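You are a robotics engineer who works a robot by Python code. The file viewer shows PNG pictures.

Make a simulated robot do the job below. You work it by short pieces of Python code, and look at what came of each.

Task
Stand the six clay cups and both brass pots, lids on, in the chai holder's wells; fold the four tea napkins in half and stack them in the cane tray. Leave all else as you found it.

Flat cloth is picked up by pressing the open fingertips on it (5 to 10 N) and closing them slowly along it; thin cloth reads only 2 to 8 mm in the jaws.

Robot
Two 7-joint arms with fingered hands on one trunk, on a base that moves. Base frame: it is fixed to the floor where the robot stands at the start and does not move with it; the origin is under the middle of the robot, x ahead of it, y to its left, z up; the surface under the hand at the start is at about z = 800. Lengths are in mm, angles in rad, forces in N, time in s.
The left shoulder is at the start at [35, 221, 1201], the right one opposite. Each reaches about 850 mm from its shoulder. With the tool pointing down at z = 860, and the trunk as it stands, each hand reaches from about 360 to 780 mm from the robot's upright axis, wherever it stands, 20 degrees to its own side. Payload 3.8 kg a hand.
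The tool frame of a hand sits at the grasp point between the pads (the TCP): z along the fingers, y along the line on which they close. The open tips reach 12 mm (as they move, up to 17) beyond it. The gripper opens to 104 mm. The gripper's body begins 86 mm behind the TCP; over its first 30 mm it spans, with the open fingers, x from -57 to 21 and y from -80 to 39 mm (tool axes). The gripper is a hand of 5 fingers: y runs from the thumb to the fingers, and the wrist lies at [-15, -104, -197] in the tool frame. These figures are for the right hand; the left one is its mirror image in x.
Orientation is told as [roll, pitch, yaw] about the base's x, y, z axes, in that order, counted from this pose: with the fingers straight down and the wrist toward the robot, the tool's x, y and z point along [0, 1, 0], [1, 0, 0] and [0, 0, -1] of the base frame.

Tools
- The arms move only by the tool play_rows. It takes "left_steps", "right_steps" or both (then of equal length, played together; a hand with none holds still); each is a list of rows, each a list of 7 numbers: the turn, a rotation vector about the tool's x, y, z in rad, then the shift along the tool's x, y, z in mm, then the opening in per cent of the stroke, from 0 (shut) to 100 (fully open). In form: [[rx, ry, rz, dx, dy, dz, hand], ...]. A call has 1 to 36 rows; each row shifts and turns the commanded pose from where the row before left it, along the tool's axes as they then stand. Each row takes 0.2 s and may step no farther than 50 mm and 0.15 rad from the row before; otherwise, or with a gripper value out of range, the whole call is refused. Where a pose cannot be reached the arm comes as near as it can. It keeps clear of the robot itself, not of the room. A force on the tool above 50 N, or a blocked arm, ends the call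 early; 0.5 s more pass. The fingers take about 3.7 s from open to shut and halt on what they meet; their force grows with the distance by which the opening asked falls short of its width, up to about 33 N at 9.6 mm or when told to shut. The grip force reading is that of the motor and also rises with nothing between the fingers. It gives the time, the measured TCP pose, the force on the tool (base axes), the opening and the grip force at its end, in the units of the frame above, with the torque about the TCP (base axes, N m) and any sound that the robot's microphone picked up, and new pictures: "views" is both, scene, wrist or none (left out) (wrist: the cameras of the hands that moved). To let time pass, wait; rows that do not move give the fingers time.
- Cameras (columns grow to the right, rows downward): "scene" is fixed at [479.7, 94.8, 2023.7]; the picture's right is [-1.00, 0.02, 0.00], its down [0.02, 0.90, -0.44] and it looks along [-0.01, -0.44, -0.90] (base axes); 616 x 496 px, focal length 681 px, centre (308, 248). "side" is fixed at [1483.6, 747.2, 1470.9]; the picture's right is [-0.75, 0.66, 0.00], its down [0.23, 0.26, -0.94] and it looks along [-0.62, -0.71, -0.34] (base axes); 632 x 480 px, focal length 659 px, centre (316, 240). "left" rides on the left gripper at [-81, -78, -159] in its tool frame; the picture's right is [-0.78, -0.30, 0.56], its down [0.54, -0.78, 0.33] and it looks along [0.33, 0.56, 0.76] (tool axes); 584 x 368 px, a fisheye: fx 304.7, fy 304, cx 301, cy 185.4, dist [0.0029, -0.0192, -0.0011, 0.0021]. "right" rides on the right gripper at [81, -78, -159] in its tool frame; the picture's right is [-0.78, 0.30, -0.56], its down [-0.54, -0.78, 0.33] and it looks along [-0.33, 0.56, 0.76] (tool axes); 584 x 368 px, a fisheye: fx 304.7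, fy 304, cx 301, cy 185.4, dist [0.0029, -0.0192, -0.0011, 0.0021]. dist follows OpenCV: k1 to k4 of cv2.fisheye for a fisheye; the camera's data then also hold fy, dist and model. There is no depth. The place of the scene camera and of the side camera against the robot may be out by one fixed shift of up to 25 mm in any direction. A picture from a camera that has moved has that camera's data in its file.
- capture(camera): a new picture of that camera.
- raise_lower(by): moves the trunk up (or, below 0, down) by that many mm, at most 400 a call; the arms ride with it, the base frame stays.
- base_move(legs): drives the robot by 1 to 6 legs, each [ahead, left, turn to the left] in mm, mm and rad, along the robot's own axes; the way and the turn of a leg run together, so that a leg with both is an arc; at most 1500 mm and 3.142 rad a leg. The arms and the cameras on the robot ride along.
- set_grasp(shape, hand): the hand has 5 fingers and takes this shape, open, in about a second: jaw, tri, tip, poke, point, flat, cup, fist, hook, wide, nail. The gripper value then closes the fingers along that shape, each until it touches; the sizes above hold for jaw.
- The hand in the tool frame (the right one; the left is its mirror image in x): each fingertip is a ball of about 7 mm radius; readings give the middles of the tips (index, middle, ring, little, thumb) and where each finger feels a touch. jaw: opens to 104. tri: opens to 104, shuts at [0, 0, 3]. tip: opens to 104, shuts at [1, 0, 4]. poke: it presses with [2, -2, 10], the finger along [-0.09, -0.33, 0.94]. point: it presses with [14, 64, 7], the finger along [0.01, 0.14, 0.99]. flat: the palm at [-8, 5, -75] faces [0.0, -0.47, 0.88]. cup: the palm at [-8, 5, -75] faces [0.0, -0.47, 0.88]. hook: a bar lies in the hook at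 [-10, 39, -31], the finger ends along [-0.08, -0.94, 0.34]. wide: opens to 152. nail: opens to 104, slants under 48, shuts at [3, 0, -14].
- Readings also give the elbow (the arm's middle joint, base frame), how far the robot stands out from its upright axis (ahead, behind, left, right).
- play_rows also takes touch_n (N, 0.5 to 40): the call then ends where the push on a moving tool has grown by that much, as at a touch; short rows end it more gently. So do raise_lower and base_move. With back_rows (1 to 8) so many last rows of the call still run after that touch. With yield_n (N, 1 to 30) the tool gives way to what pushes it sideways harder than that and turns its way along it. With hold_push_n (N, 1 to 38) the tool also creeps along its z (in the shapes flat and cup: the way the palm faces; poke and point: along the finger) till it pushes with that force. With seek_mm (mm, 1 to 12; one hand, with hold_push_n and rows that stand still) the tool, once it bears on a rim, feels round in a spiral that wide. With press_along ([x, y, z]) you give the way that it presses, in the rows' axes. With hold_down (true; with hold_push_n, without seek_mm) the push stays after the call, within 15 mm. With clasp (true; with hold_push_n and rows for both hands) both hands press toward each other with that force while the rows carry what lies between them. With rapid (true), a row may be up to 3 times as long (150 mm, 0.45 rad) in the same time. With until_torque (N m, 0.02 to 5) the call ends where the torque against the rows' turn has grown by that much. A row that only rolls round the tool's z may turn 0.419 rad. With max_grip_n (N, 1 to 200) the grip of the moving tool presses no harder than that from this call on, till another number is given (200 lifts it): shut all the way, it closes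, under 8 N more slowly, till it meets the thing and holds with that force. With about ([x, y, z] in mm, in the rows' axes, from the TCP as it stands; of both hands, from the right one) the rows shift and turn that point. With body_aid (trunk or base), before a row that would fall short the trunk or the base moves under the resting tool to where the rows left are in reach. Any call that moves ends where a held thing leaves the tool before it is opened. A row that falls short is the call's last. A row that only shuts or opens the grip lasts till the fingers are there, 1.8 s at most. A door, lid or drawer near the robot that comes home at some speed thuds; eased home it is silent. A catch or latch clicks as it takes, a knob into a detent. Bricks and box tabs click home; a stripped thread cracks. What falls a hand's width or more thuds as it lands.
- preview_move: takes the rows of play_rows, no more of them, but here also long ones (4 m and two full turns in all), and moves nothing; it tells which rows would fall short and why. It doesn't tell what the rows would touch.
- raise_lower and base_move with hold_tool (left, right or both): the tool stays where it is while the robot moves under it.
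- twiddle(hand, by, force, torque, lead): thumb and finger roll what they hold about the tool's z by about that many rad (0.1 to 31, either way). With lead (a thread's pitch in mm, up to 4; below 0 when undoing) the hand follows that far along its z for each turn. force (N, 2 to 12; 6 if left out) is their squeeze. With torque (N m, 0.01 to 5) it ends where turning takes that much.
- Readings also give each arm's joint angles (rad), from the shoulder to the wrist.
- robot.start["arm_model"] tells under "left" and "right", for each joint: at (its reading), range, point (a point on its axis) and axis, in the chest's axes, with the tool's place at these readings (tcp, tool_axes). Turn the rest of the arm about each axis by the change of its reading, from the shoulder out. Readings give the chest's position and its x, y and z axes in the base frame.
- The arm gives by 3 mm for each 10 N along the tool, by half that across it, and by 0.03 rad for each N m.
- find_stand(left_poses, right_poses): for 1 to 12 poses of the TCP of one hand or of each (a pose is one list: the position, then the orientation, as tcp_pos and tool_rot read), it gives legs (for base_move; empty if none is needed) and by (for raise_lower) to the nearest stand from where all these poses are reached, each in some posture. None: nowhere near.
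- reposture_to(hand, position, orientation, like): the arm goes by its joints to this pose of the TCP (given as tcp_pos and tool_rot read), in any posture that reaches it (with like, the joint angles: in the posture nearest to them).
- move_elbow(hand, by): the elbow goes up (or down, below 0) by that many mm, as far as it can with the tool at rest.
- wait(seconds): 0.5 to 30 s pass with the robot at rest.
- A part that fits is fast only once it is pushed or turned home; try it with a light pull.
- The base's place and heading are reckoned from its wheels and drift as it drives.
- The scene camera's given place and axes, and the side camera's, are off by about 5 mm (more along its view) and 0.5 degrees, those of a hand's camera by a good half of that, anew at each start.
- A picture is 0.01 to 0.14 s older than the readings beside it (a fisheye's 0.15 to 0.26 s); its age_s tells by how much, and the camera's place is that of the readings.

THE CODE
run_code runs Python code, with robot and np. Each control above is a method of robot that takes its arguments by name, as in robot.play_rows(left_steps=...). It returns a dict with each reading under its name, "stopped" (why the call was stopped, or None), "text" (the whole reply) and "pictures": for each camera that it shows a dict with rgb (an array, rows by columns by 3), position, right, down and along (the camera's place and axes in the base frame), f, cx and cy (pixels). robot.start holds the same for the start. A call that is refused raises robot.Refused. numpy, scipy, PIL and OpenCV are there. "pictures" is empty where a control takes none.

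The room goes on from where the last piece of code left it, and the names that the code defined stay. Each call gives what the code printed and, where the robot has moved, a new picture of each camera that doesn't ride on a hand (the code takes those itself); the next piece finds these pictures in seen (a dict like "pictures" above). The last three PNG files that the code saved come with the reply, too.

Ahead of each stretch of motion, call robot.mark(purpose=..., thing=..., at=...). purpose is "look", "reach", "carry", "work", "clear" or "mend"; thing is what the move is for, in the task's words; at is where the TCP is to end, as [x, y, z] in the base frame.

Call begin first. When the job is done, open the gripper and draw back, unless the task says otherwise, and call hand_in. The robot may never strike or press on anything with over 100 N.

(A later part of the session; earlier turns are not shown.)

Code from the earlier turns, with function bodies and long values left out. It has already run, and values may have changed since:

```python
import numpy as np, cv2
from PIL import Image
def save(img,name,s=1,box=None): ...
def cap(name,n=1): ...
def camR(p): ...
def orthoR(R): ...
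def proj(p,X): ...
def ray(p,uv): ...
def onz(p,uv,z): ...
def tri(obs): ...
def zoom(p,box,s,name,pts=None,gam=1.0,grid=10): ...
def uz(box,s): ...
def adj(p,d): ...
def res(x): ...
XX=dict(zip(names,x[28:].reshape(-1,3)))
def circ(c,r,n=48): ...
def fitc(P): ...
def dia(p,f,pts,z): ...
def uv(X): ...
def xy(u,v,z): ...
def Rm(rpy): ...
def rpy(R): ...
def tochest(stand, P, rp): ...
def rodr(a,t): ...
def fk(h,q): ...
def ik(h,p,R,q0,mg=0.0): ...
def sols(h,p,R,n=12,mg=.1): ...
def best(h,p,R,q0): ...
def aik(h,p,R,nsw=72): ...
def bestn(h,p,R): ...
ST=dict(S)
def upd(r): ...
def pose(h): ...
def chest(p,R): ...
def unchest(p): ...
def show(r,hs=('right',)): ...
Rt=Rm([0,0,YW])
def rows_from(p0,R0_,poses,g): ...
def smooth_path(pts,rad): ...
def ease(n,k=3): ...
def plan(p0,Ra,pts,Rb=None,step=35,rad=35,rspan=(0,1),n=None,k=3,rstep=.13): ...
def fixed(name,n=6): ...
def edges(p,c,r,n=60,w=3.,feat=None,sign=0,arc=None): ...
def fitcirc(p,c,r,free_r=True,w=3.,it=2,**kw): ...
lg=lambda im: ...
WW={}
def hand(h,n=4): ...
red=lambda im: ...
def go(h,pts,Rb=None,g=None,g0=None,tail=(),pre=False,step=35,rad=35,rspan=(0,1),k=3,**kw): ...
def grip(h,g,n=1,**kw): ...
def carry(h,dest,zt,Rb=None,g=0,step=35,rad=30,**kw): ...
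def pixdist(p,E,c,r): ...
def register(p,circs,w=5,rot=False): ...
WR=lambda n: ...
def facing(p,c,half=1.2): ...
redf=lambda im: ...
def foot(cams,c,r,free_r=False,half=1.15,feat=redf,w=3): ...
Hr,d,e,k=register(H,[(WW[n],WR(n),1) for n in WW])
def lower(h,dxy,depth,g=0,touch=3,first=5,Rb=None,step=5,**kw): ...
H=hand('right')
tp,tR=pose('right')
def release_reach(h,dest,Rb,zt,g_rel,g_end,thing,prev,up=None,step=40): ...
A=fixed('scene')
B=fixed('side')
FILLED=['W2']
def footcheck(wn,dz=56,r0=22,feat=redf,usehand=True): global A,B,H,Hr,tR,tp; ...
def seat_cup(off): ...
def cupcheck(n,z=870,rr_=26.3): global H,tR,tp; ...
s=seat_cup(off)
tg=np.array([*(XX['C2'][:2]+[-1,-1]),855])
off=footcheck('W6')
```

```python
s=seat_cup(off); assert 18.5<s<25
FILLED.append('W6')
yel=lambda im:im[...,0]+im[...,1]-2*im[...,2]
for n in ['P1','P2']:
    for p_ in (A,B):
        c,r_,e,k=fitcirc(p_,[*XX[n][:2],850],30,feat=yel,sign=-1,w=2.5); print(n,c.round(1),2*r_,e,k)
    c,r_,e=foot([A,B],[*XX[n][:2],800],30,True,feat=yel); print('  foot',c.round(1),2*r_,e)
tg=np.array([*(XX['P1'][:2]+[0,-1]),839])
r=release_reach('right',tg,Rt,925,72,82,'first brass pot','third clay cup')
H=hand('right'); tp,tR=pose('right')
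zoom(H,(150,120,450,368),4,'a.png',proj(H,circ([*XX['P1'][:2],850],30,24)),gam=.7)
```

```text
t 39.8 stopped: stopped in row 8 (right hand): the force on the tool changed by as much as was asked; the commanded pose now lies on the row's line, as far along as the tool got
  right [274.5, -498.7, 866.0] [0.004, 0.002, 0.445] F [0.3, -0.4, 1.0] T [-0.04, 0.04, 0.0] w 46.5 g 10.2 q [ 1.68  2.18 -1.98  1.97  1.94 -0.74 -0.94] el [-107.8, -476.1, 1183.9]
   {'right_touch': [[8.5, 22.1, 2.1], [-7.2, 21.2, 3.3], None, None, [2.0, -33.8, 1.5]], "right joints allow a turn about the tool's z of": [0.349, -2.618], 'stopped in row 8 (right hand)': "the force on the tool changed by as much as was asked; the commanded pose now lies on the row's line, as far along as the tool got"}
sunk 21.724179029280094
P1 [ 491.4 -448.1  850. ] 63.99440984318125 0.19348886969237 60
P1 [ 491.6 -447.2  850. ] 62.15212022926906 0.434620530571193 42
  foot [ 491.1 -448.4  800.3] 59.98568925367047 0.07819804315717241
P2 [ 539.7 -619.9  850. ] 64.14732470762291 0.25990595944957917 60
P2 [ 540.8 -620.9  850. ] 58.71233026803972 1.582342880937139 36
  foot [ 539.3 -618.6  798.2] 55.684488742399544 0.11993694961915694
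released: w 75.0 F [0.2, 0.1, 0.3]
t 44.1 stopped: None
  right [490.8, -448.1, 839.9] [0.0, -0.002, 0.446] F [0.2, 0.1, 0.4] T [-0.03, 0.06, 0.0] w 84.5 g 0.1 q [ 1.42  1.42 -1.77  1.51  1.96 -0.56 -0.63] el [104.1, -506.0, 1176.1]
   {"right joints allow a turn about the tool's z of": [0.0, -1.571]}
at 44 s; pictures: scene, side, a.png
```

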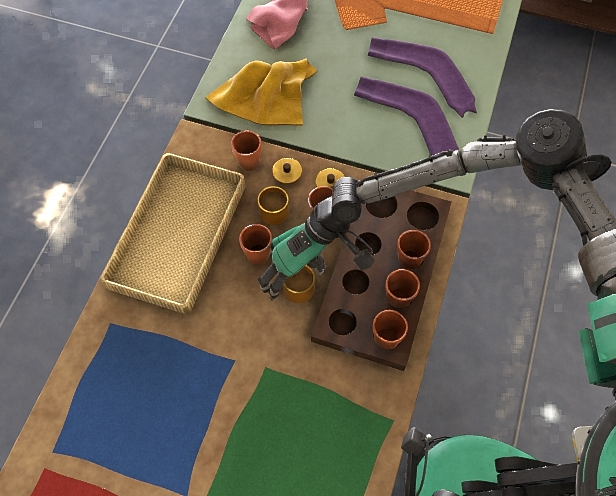

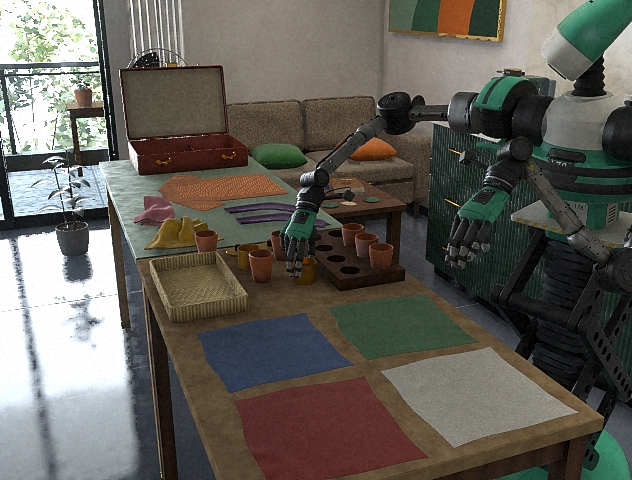

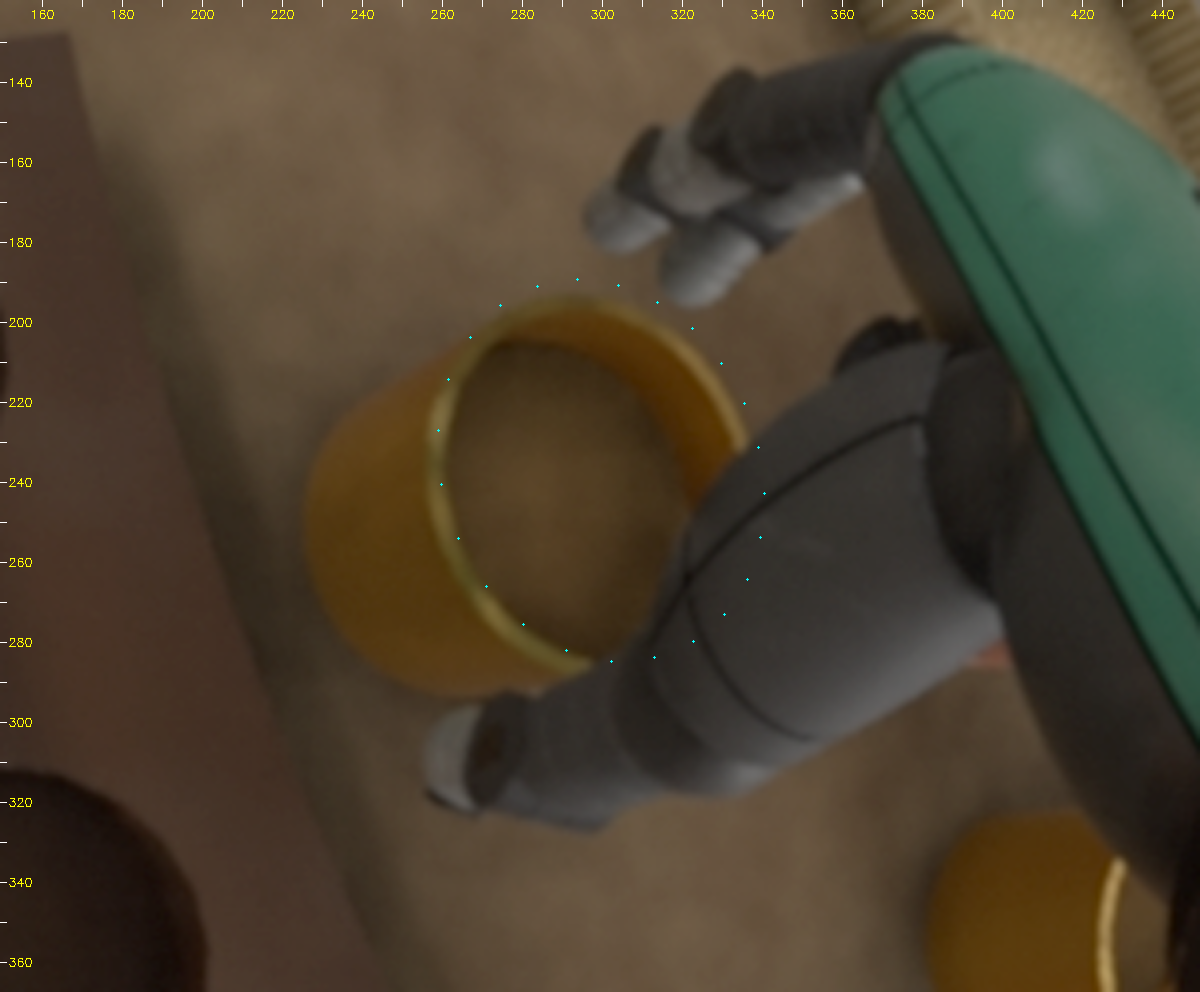

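```python
r=grip('right',0,max_grip_n=12)
assert 42<ST['right_gripper_width']<62
robot.mark(purpose='carry',thing='first brass pot',at=[*WW['W8'][:2],848])
r=carry('right',[*(WW['W8'][:2]+[1.5,.5]),879],936,Rt,step=24,k=4)
off=footcheck('W8',dz=42,r0=30,feat=yel)
```

```text
t 46.6 stopped: None
  right [490.6, -448.6, 839.7] [0.0, 0.0, 0.447] F [-0.2, -0.1, 0.4] T [-0.05, 0.03, 0.0] w 53.5 g 11.8 q [ 1.42  1.42 -1.77  1.51  1.96 -0.56 -0.63] el [104.1, -506.0, 1176.1]
   {'left_mean force': [-0.26, -0.25, 0.1], 'right_mean force': [0.07, 0.01, 0.33], 'right_touch': [[8.3, 23.4, 4.4], [-7.6, 23.2, 4.4], None, None, [0.5, -36.7, 5.0]], "right joints allow a turn about the tool's z of": [0.0, -1.571]}
   tips [[9.4, 28.5, 4.0], [-9.0, 28.8, 4.6], [-24.8, -6.7, -60.3], [-36.1, -7.6, -67.6], [-0.7, -41.5, 3.3]]
t 51.2 stopped: None
  right [242.3, -587.2, 877.4] [0.002, -0.005, 0.445] F [0.0, 0.1, -1.3] T [-0.02, 0.0, -0.01] w 53.2 g 11.7 q [ 1.76  2.19 -1.96  1.68  2.11 -0.96 -1.22] el [-110.0, -474.1, 1171.9]
   {'right_touch': [[7.9, 22.7, 5.2], [-8.0, 23.9, 4.8], None, None, [0.2, -35.7, 5.3]], "right joints allow a turn about the tool's z of": [0.524, -2.269]}
reg [-0.7  0.4  2.1] 0.12 194
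  foot-well [-0.   0.9  6.8] 0.08
  foot-well [-0.2  0.4  5.9] 0.1
  foot-well [-0.4  0.5  6.6] 0.09
  foot-well [-0.3  0.5  6.4] 0.1
at 51 s; pictures: scene, side, t.png, a.png
```

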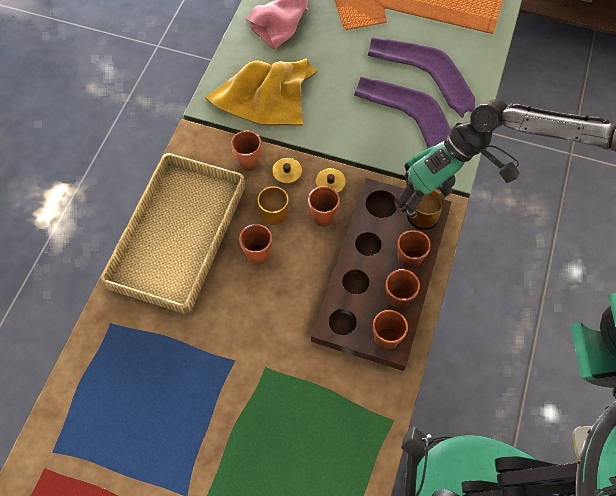

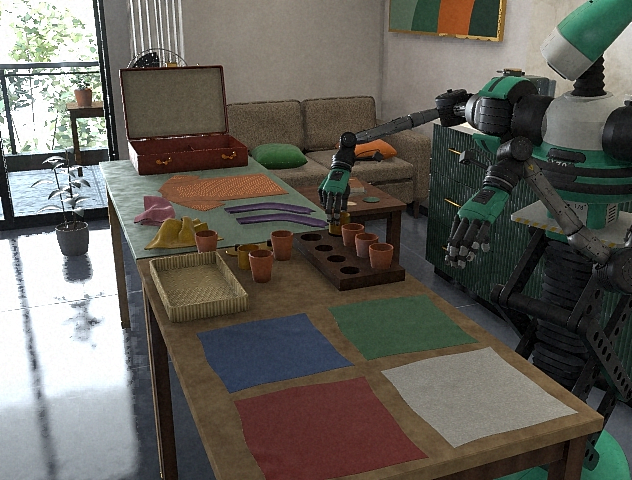

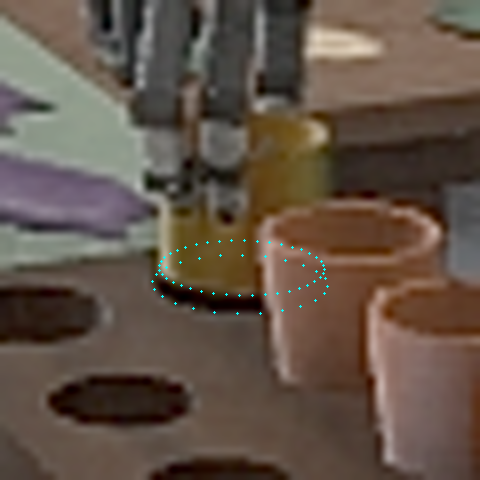

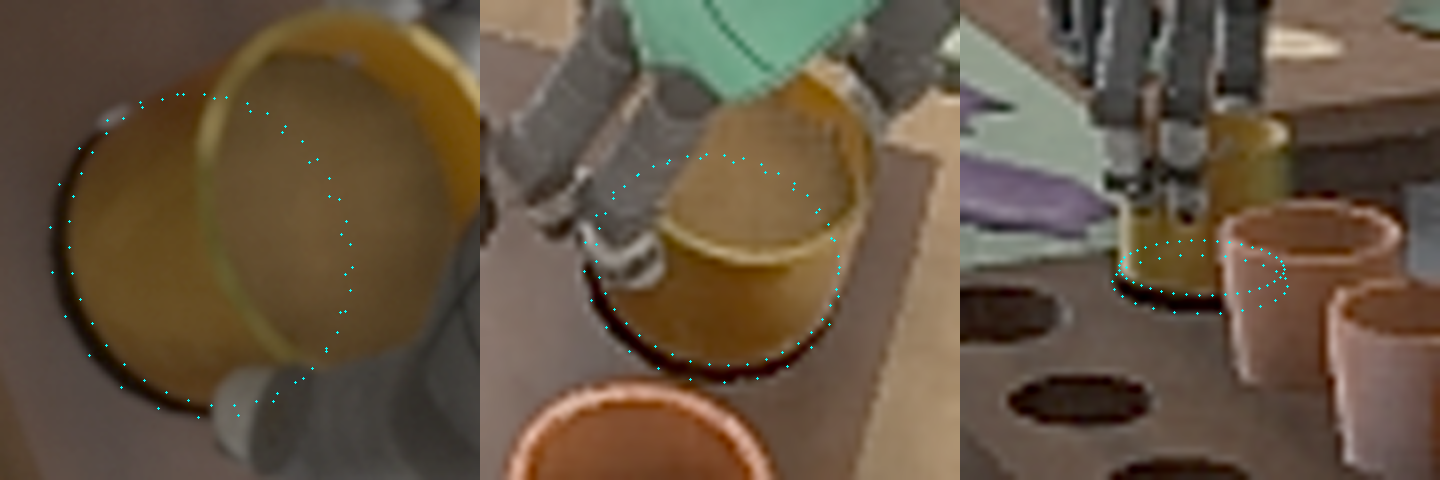

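```python
z0=pose('right')[0][2]
r=lower('right',[0,0],off[2]+27,first=4,step=4)
print('sunk',z0-pose('right')[0][2]-off[2])
H=hand('right'); zoom(H,(150,120,450,368),3,'a.png',None,gam=.6)
```

```text
t 53.6 stopped: stopped in row 9 (right hand): the force on the tool changed by as much as was asked; the commanded pose now lies on the row's line, as far along as the tool got
  right [242.6, -587.6, 850.9] [0.0, -0.003, 0.445] F [0.8, 0.2, -0.4] T [-0.06, -0.04, -0.03] w 52.8 g 12.4 q [ 1.79  2.17 -2.05  1.64  2.13 -0.9  -1.27] el [-102.9, -477.9, 1166.9]
   {'right_touch': [[7.1, 22.4, 4.8], [-7.4, 22.8, 5.7], None, None, [-0.3, -36.7, 5.3]], "right joints allow a turn about the tool's z of": [0.524, -2.269], 'stopped in row 9 (right hand)': "the force on the tool changed by as much as was asked; the commanded pose now lies on the row's line, as far along as the tool got"}
sunk 20.149241146055942
at 54 s; pictures: scene, side, a.png
```

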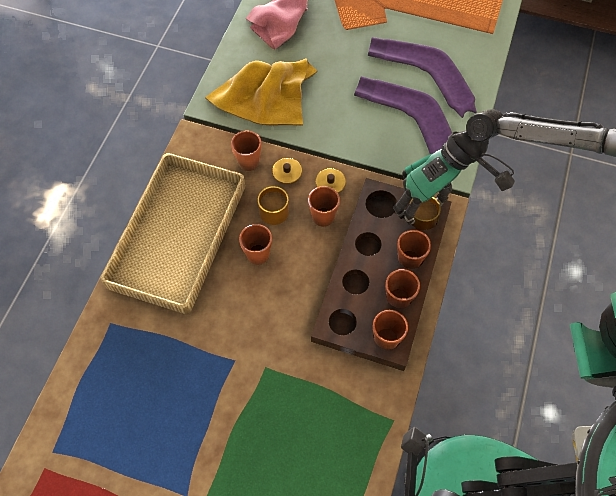

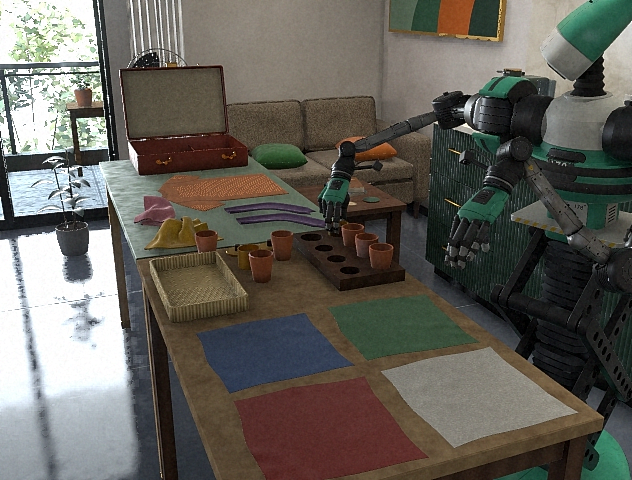

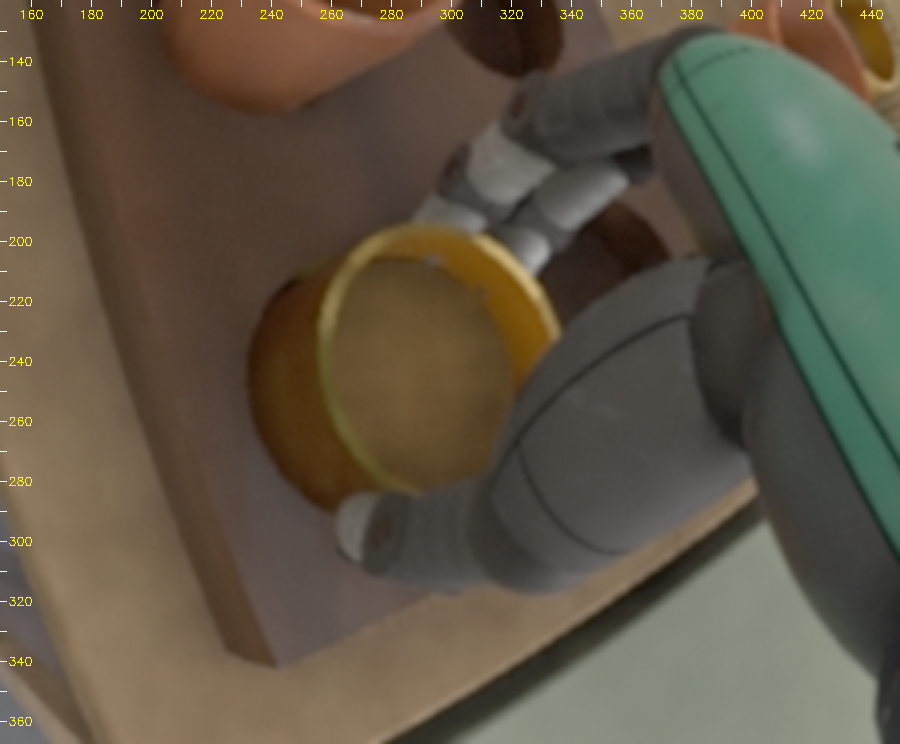

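```python
FILLED.append('W8')
tg=np.array([*(XX['C4'][:2]+[-.5,-1]),855])
print(bestn('right',*chest(tg,Rt))[:2])
r=release_reach('right',tg,Rt,925,76,78,'fourth clay cup','first brass pot')
o=cupcheck('C4')
```

```text
(np.float64(0.7783703604622625), array([ 1.176,  1.071, -1.247,  0.813,  2.014, -0.902, -0.973]))
released: w 81.5 F [0.3, -0.1, -0.3]
t 58.5 stopped: None
  right [572.2, -523.4, 854.4] [-0.002, -0.003, 0.445] F [0.2, 0.0, -0.4] T [0.01, 0.0, 0.01] w 83.2 g 0.0 q [ 1.44  1.08 -1.76  0.81  2.37 -0.81 -1.07] el [195.0, -464.0, 1157.9]
   {"right joints allow a turn about the tool's z of": [0.349, -0.175]}
C4 in tool [  1.5  -4.1 -15.6] 53.2 0.07 38
at 59 s; pictures: scene, side, a.png
```

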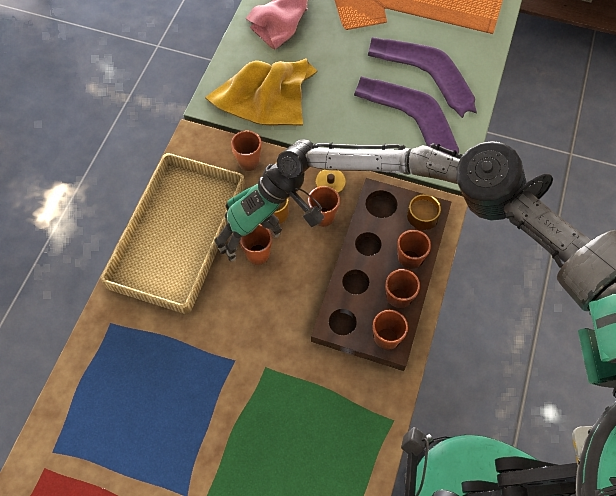

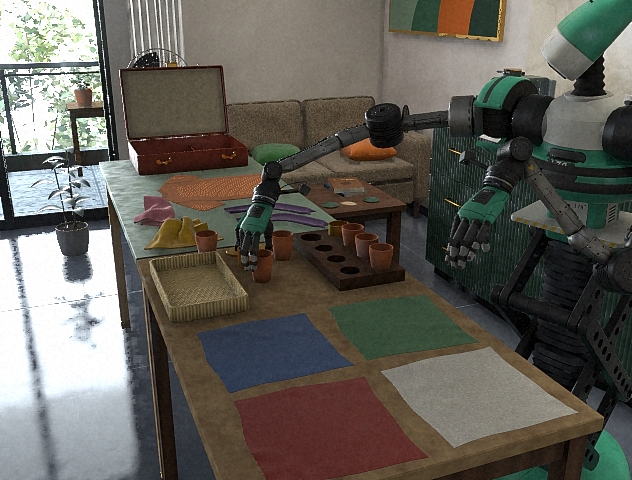

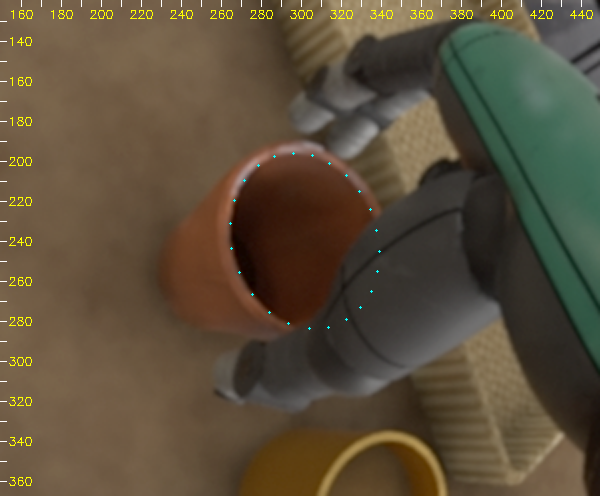

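```python
r=grip('right',0,max_grip_n=10)
assert 40<ST['right_gripper_width']<55
robot.mark(purpose='carry',thing='fourth clay cup',at=[*WW['W1'][:2],865])
r=carry('right',[*(WW['W1'][:2]+[0,0]),897],912,Rt)
off=footcheck('W1')
```

```text
t 61.9 stopped: None
  right [571.4, -523.9, 854.6] [-0.002, -0.001, 0.445] F [0.1, 0.2, -0.4] T [-0.02, -0.02, -0.01] w 47.2 g 10.1 q [ 1.44  1.08 -1.77  0.81  2.36 -0.8  -1.07] el [194.0, -465.1, 1159.1]
   {'left_mean force': [-0.18, -0.16, 0.0], 'right_mean force': [0.05, 0.04, -0.26], 'right_touch': [[7.0, 21.5, 3.7], [-8.6, 19.5, 3.2], None, None, [-1.8, -34.0, 3.1]], "right joints allow a turn about the tool's z of": [0.349, -0.175]}
   tips [[8.9, 26.1, 3.5], [-8.7, 25.2, 4.4], [-25.7, -5.7, -63.8], [-36.8, -5.8, -68.8], [0.3, -39.0, 3.0]]
t 64.4 stopped: None
  right [412.0, -366.2, 898.2] [-0.003, 0.002, 0.442] F [0.0, 0.2, -1.0] T [-0.01, -0.02, 0.0] w 47.2 g 10.4 q [ 1.7   1.72 -1.92  2.08  1.46 -0.66 -0.09] el [20.0, -513.9, 1187.1]
   {'right_touch': [[7.2, 22.4, 4.3], [-9.2, 20.1, 2.9], None, None, [-0.9, -33.9, 3.3]], "right joints allow a turn about the tool's z of": [2.793, -3.142]}
reg [ 1.9 -0.5  2. ] 0.21 78
  foot-well [-0.7 -0.1 12.7] 0.1
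  foot-well [ 0.2 -1.3 11.4] 0.29
  foot-well [-0.3 -1.8 12.3] 0.15
  foot-well [-0.1 -1.1 12.5] 0.21
at 64 s; pictures: scene, side, t.png, a.png
```

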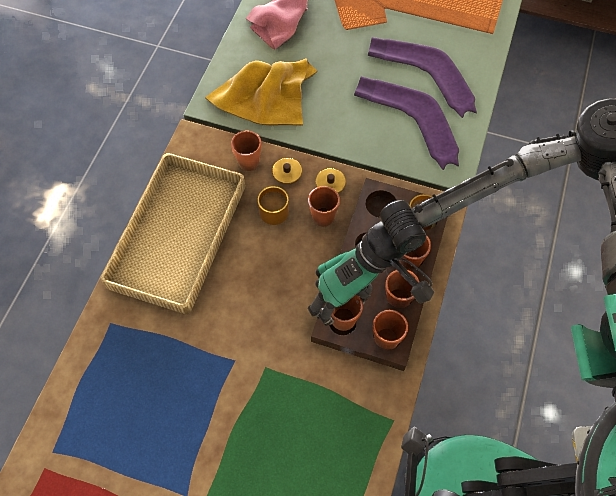

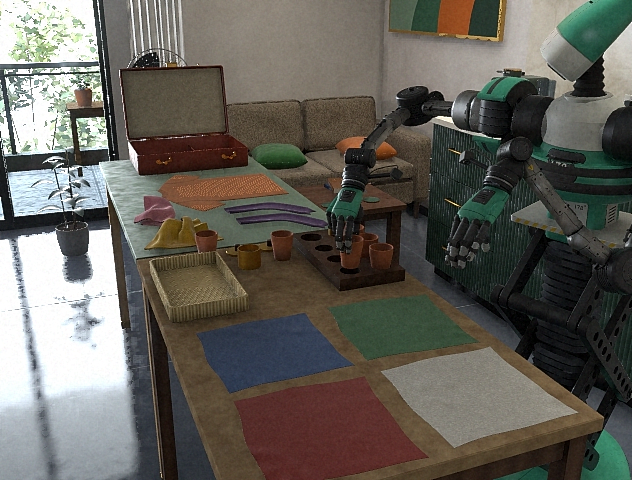

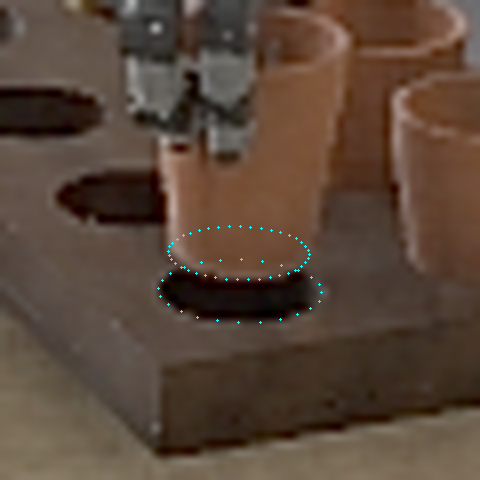

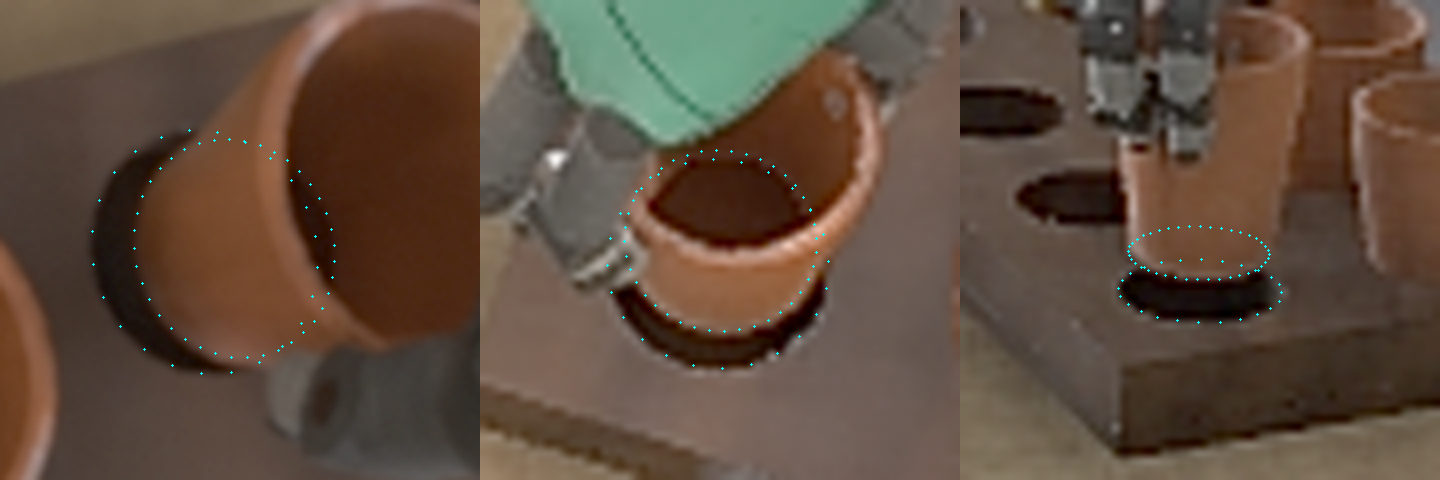

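```python
for n in ['C5','C6']:
    c,r_,e,k=fitcirc(A,[*XX[n][:2],870],26.3,sign=1,w=2.5); c2,r2,e2=foot([A,B],[*XX[n][:2],800],22); print(n,XX[n],c.round(1),2*r_,e,c2.round(1))
s=seat_cup(np.array([-.5,-.7,12.5])); assert 18.5<s<25
FILLED.append('W1')
tg=np.array([*(XX['C6'][:2]+[0,-1]),855])
r=release_reach('right',tg,Rt,920,72,78,'fifth clay cup','fourth clay cup')
o=cupcheck('C6')
```

```text
C5 [ 592.905 -743.226  870.155] [ 594.1 -743.   870. ] 53.86642330904692 0.23256363313784156 [ 600.8 -748.   801.9]
C6 [ 440.535 -605.148  871.006] [ 439.6 -606.6  870. ] 54.421775230274434 0.24456114145616503 [ 440.9 -609.   803.9]
t 66.7 stopped: stopped in row 8 (right hand): the force on the tool changed by as much as was asked; the commanded pose now lies on the row's line, as far along as the tool got
  right [412.5, -365.9, 864.5] [-0.003, 0.0, 0.443] F [0.2, -0.1, -0.4] T [0.03, -0.11, -0.02] w 46.8 g 10.2 q [ 1.64  1.68 -1.96  2.04  1.42 -0.56 -0.08] el [33.1, -514.0, 1186.0]
   {'right_touch': [[7.3, 20.7, 4.2], [-9.1, 19.8, 2.0], None, None, [-1.4, -33.9, 2.0]], "right joints allow a turn about the tool's z of": [0.0, -2.967], 'stopped in row 8 (right hand)': "the force on the tool changed by as much as was asked; the commanded pose now lies on the row's line, as far along as the tool got"}
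sunk 21.200000000000045
released: w 78.2 F [-0.3, 0.1, -0.2]
t 70.8 stopped: None
  right [440.6, -606.2, 853.8] [0.005, 0.0, 0.445] F [-0.4, 0.0, -0.5] T [0.01, -0.09, -0.04] w 82.5 g 0.0 q [ 1.51  1.46 -1.89  1.06  2.49 -0.84 -1.28] el [93.8, -507.9, 1179.0]
   {"right joints allow a turn about the tool's z of": [0.349, -0.524]}
C6 in tool [  5.   -6.2 -16.2] 51.4 0.06 40
at 71 s; pictures: scene, side, a.png
```

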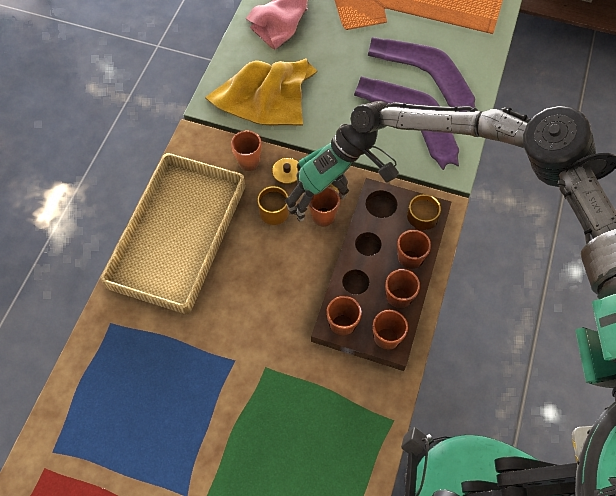

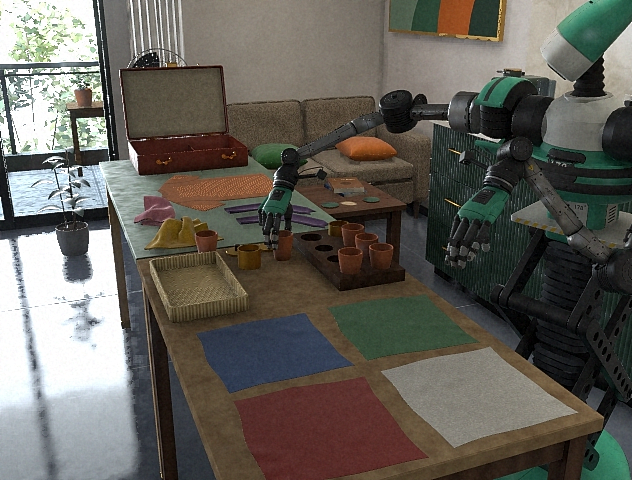

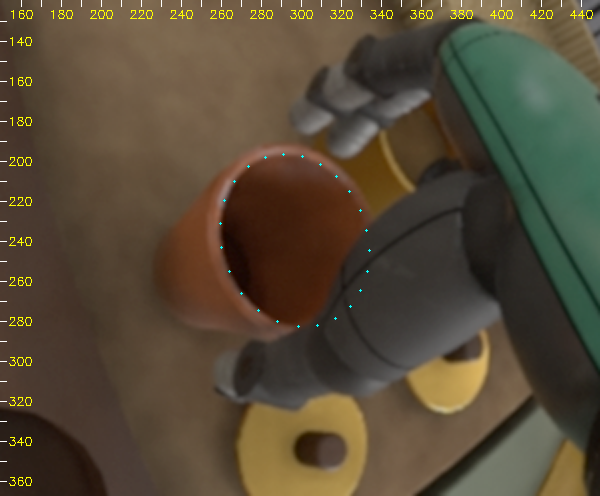

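```python
r=grip('right',0,max_grip_n=10)
assert 40<ST['right_gripper_width']<55
robot.mark(purpose='carry',thing='fifth clay cup',at=[*WW['W3'][:2],865])
r=carry('right',[*(WW['W3'][:2]+[0,0]),897],914,Rt)
off=footcheck('W3',dz=55)
```

```text
t 73.7 stopped: None
  right [440.3, -606.4, 853.8] [0.003, 0.0, 0.445] F [0.1, -0.1, -0.1] T [0.01, -0.02, 0.01] w 46.2 g 10.3 q [ 1.51  1.46 -1.89  1.06  2.48 -0.84 -1.28] el [93.0, -507.9, 1179.1]
   {'left_mean force': [-0.29, -0.3, -0.24], 'right_mean force': [-0.18, 0.08, -0.25], 'right_touch': [[6.7, 20.7, 4.0], [-7.8, 19.5, 3.0], None, None, [-1.2, -35.0, 1.8]], "right joints allow a turn about the tool's z of": [0.349, -0.524]}
   tips [[9.1, 26.2, 3.9], [-8.6, 23.8, 3.3], [-24.7, -7.0, -60.5], [-36.1, -7.9, -67.0], [0.0, -39.8, 3.3]]
t 76.0 stopped: None
  right [382.5, -447.1, 897.6] [0.005, 0.0, 0.443] F [-0.2, 0.1, -1.1] T [-0.01, -0.04, -0.03] w 46.0 g 10.6 q [ 1.59  1.85 -1.83  1.95  1.8  -0.68 -0.53] el [-18.9, -510.0, 1196.0]
   {'right_touch': [[6.8, 21.3, 4.8], [-7.7, 18.7, 2.9], None, None, [-0.9, -35.2, 2.2]], "right joints allow a turn about the tool's z of": [2.967, -2.793]}
reg [1.6 0.2 2.6] 0.18 77
  foot-well [-3.  -0.2 12.3] 0.12
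  foot-well [-2.8 -0.6 11.8] 0.17
  foot-well [-3.  -0.8 12.2] 0.16
  foot-well [-2.9 -0.5 12.2] 0.13
at 76 s; pictures: scene, side, t.png, a.png
```

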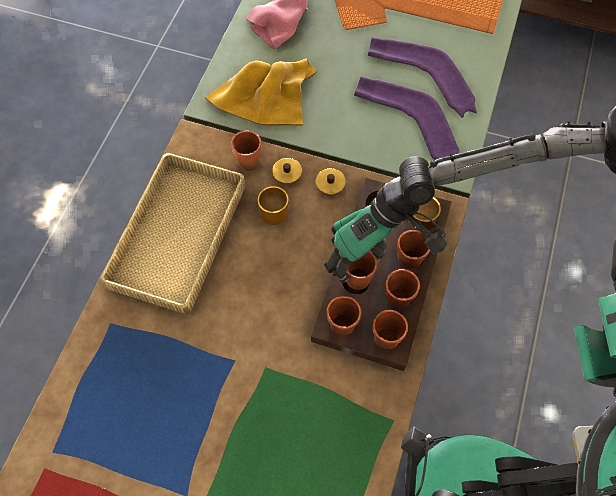

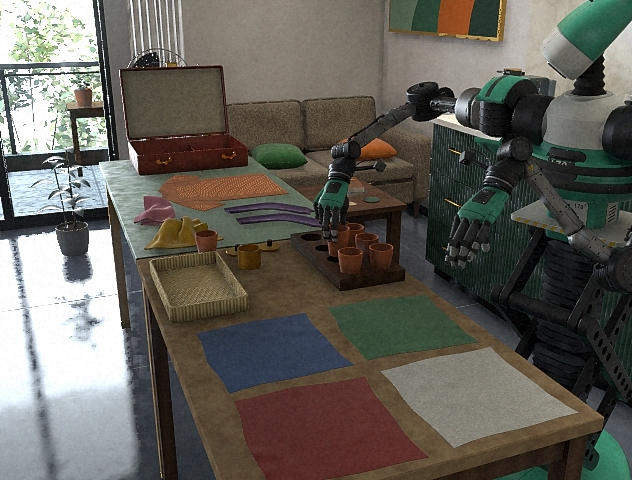

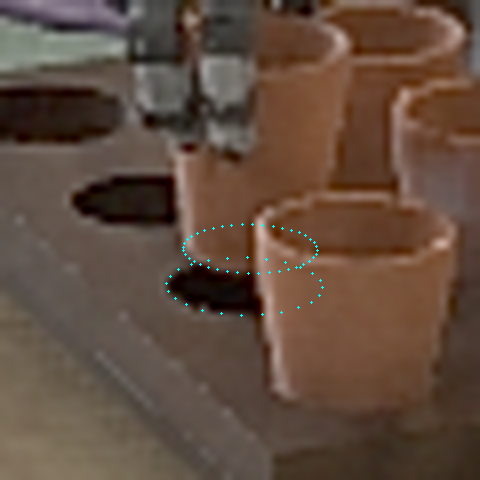

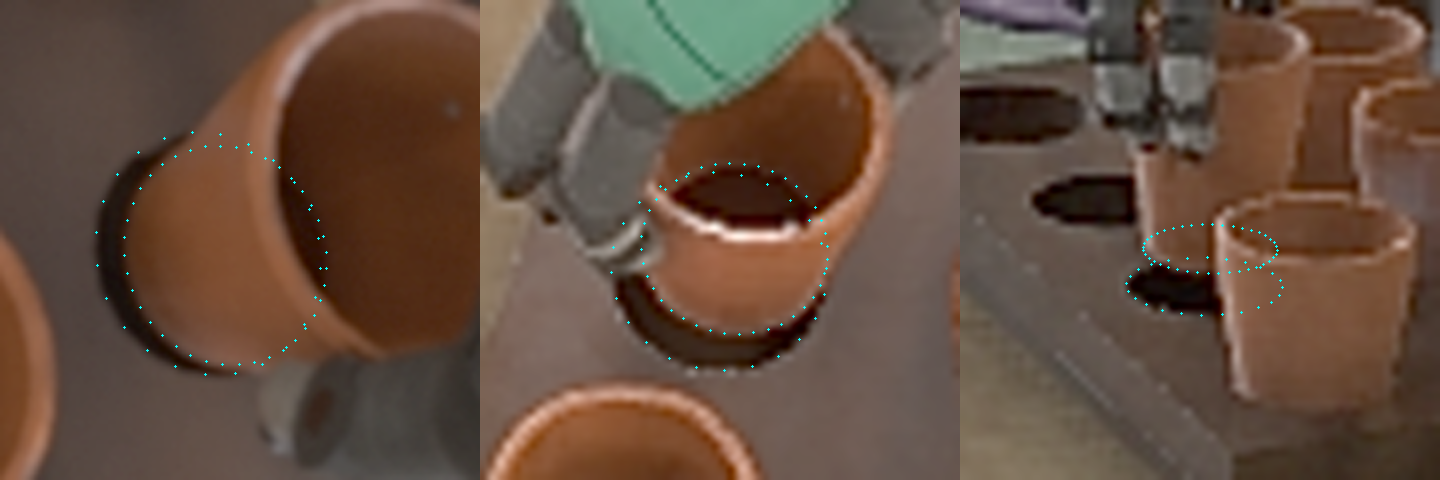

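```python
zoom(B,(220,230,290,275),16,'b.png',None,gam=.6)
c,r_,e=foot([A,B],[*XX['P2'][:2],800],30,feat=yel); print('P2 foot',c,e)
KL={}
for n in ['K1','K2']:
    for z in (806,809,812):
        a=fitcirc(A,[*XX[n][:2],z],31,feat=yel,sign=-1,w=2.5); print(n,z,a[0].round(1),round(2*a[1],1),round(a[2],2))
A_l,B_l=A,B
s=seat_cup(off); assert 18.5<s<25
FILLED.append('W3')
tg=np.array([*(c[:2]+[1,0]),838]); R2=Rm([0,0,0.0])
print(bestn('right',*chest(tg,R2))[:2])
r=release_reach('right',tg,R2,922,72,82,'second brass pot','fifth clay cup')
H=hand('right'); tp,tR=pose('right')
zoom(H,(150,120,450,368),3,'a.png',proj(H,circ([*c[:2],850],30,24)),gam=.7)
```

```text
P2 foot [ 539.569 -620.261  800.088] 0.10890237412199286
K1 806 [ 512.3 -716.   806. ] 62.4 0.18
K1 809 [ 512.3 -714.1  809. ] 62.3 0.19
K1 812 [ 512.2 -712.1  812. ] 62.2 0.21
K2 806 [ 421.6 -687.8  806. ] 62.5 0.16
K2 809 [ 421.8 -686.   809. ] 62.4 0.19
K2 812 [ 422.  -684.1  812. ] 62.2 0.18
t 78.3 stopped: stopped in row 8 (right hand): the force on the tool changed by as much as was asked; the commanded pose now lies on the row's line, as far along as the tool got
  right [385.3, -447.2, 864.0] [0.005, 0.0, 0.445] F [0.1, 0.0, -0.4] T [-0.02, 0.02, 0.02] w 45.8 g 9.6 q [ 1.55  1.8  -1.89  1.89  1.82 -0.58 -0.58] el [-2.8, -512.1, 1195.0]
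   {'right_touch': [[6.9, 20.2, 4.4], [-7.4, 17.7, 3.2], None, None, [-0.4, -36.3, 1.6]], "right joints allow a turn about the tool's z of": [0.175, -2.793], 'stopped in row 8 (right hand)': "the force on the tool changed by as much as was asked; the commanded pose now lies on the row's line, as far along as the tool got"}
sunk 21.422165878274654
(np.float64(0.7063884793223876), array([ 0.712,  0.831,  0.032,  0.741,  1.017, -1.052, -0.7  ]))
released: w 79.5 F [0.2, -0.2, 0.0]
t 82.5 stopped: None
  right [540.6, -620.0, 839.1] [-0.002, 0.0, 0.004] F [-0.2, 0.3, -0.3] T [-0.02, -0.07, -0.02] w 86.2 g 0.1 q [ 1.35  1.16 -1.72  0.75  2.26 -0.64 -0.73] el [170.9, -477.1, 1152.0]
   {"right joints allow a turn about the tool's z of": [0.175, -0.175]}
at 83 s; pictures: scene, side, b.png, a.png
```

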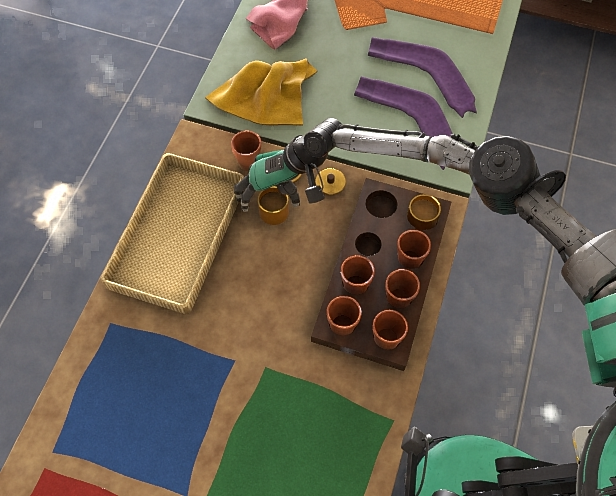

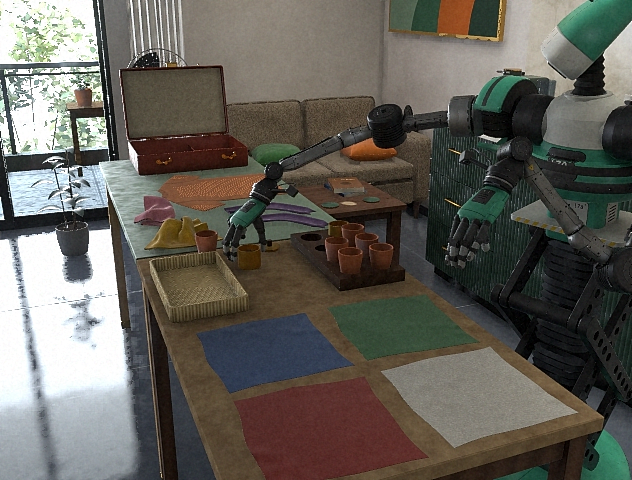

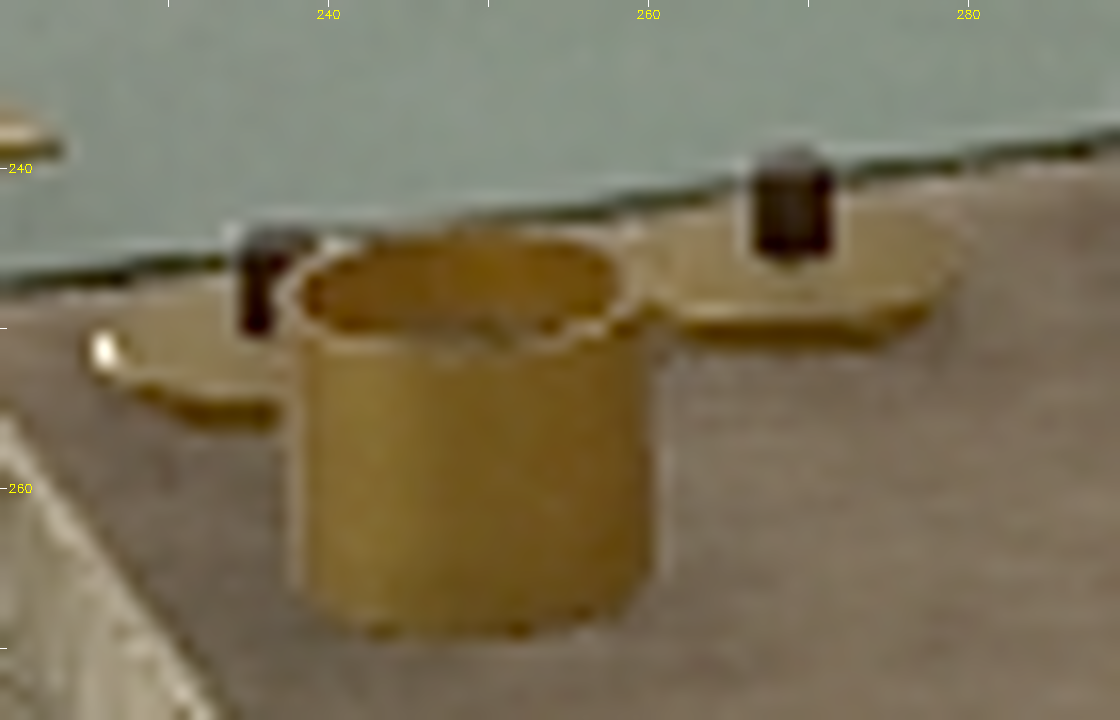

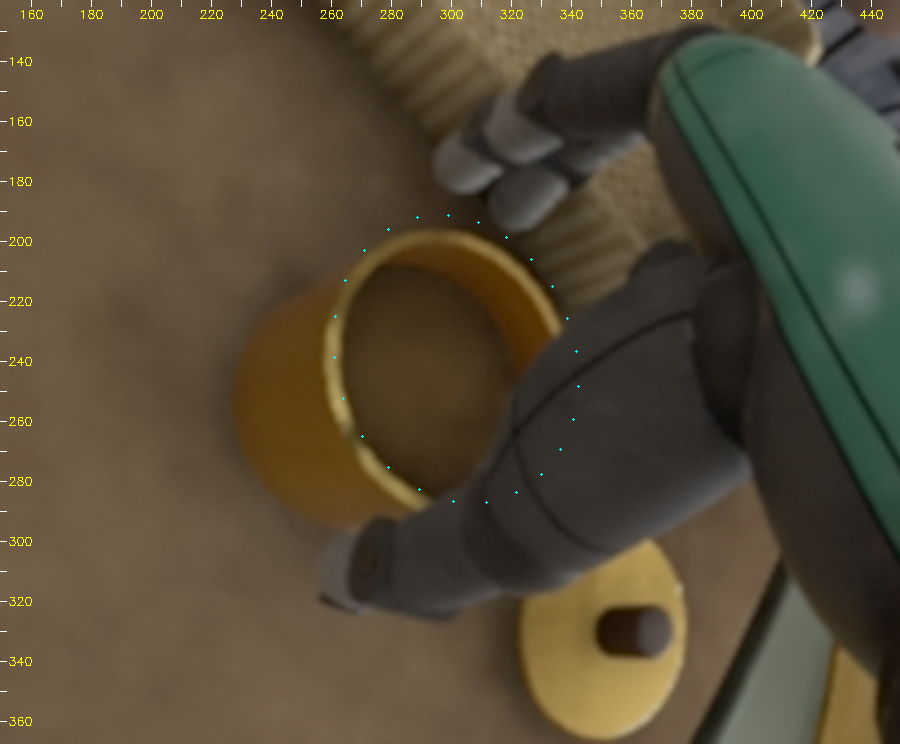

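```python
r=grip('right',0,max_grip_n=12)
assert 42<ST['right_gripper_width']<62
robot.mark(purpose='carry',thing='second brass pot',at=[*WW['W7'][:2],850])
r=carry('right',[*(WW['W7'][:2]+[2.5,1]),878],892,Rt,step=24,k=4)
off=footcheck('W7',dz=41,r0=30,feat=yel)
```

```text
t 85.4 stopped: None
  right [540.0, -620.1, 838.8] [-0.003, 0.002, 0.004] F [-0.3, -0.2, 0.0] T [-0.01, -0.03, 0.02] w 54.0 g 12.0 q [ 1.35  1.16 -1.72  0.75  2.25 -0.64 -0.73] el [170.9, -477.1, 1152.0]
   {'left_mean force': [-0.21, -0.26, -0.12], 'right_mean force': [-0.04, 0.08, -0.07], 'right_touch': [[8.1, 24.3, 3.9], [-7.0, 23.9, 3.9], None, None, [1.5, -36.9, 2.9]], "right joints allow a turn about the tool's z of": [0.175, -0.175]}
   tips [[9.3, 28.2, 3.9], [-9.0, 29.0, 3.0], [-23.3, -7.3, -59.9], [-36.4, -8.6, -66.6], [-0.2, -40.4, 3.4]]
t 88.8 stopped: None
  right [324.7, -615.1, 877.5] [0.0, -0.004, 0.443] F [0.0, -0.2, -1.3] T [0.02, 0.01, 0.02] w 53.8 g 11.8 q [ 1.49  1.86 -1.83  1.41  2.38 -0.86 -1.3 ] el [-19.9, -509.2, 1202.1]
   {'right_touch': [[8.3, 24.0, 4.1], [-7.0, 23.6, 3.3], None, None, [0.6, -35.4, 3.5]], "right joints allow a turn about the tool's z of": [0.524, -1.92]}
reg [3.3 0.4 5.6] 0.19 94
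  foot-well [ 2.7 -0.3  7.7] 0.12
  foot-well [ 4.2 -0.3  9.8] 0.22
  foot-well [ 4.8 -0.5  8.3] 0.21
  foot-well [ 4.6 -0.5  8.6] 0.24
at 89 s; pictures: scene, side, t.png, a.png
```

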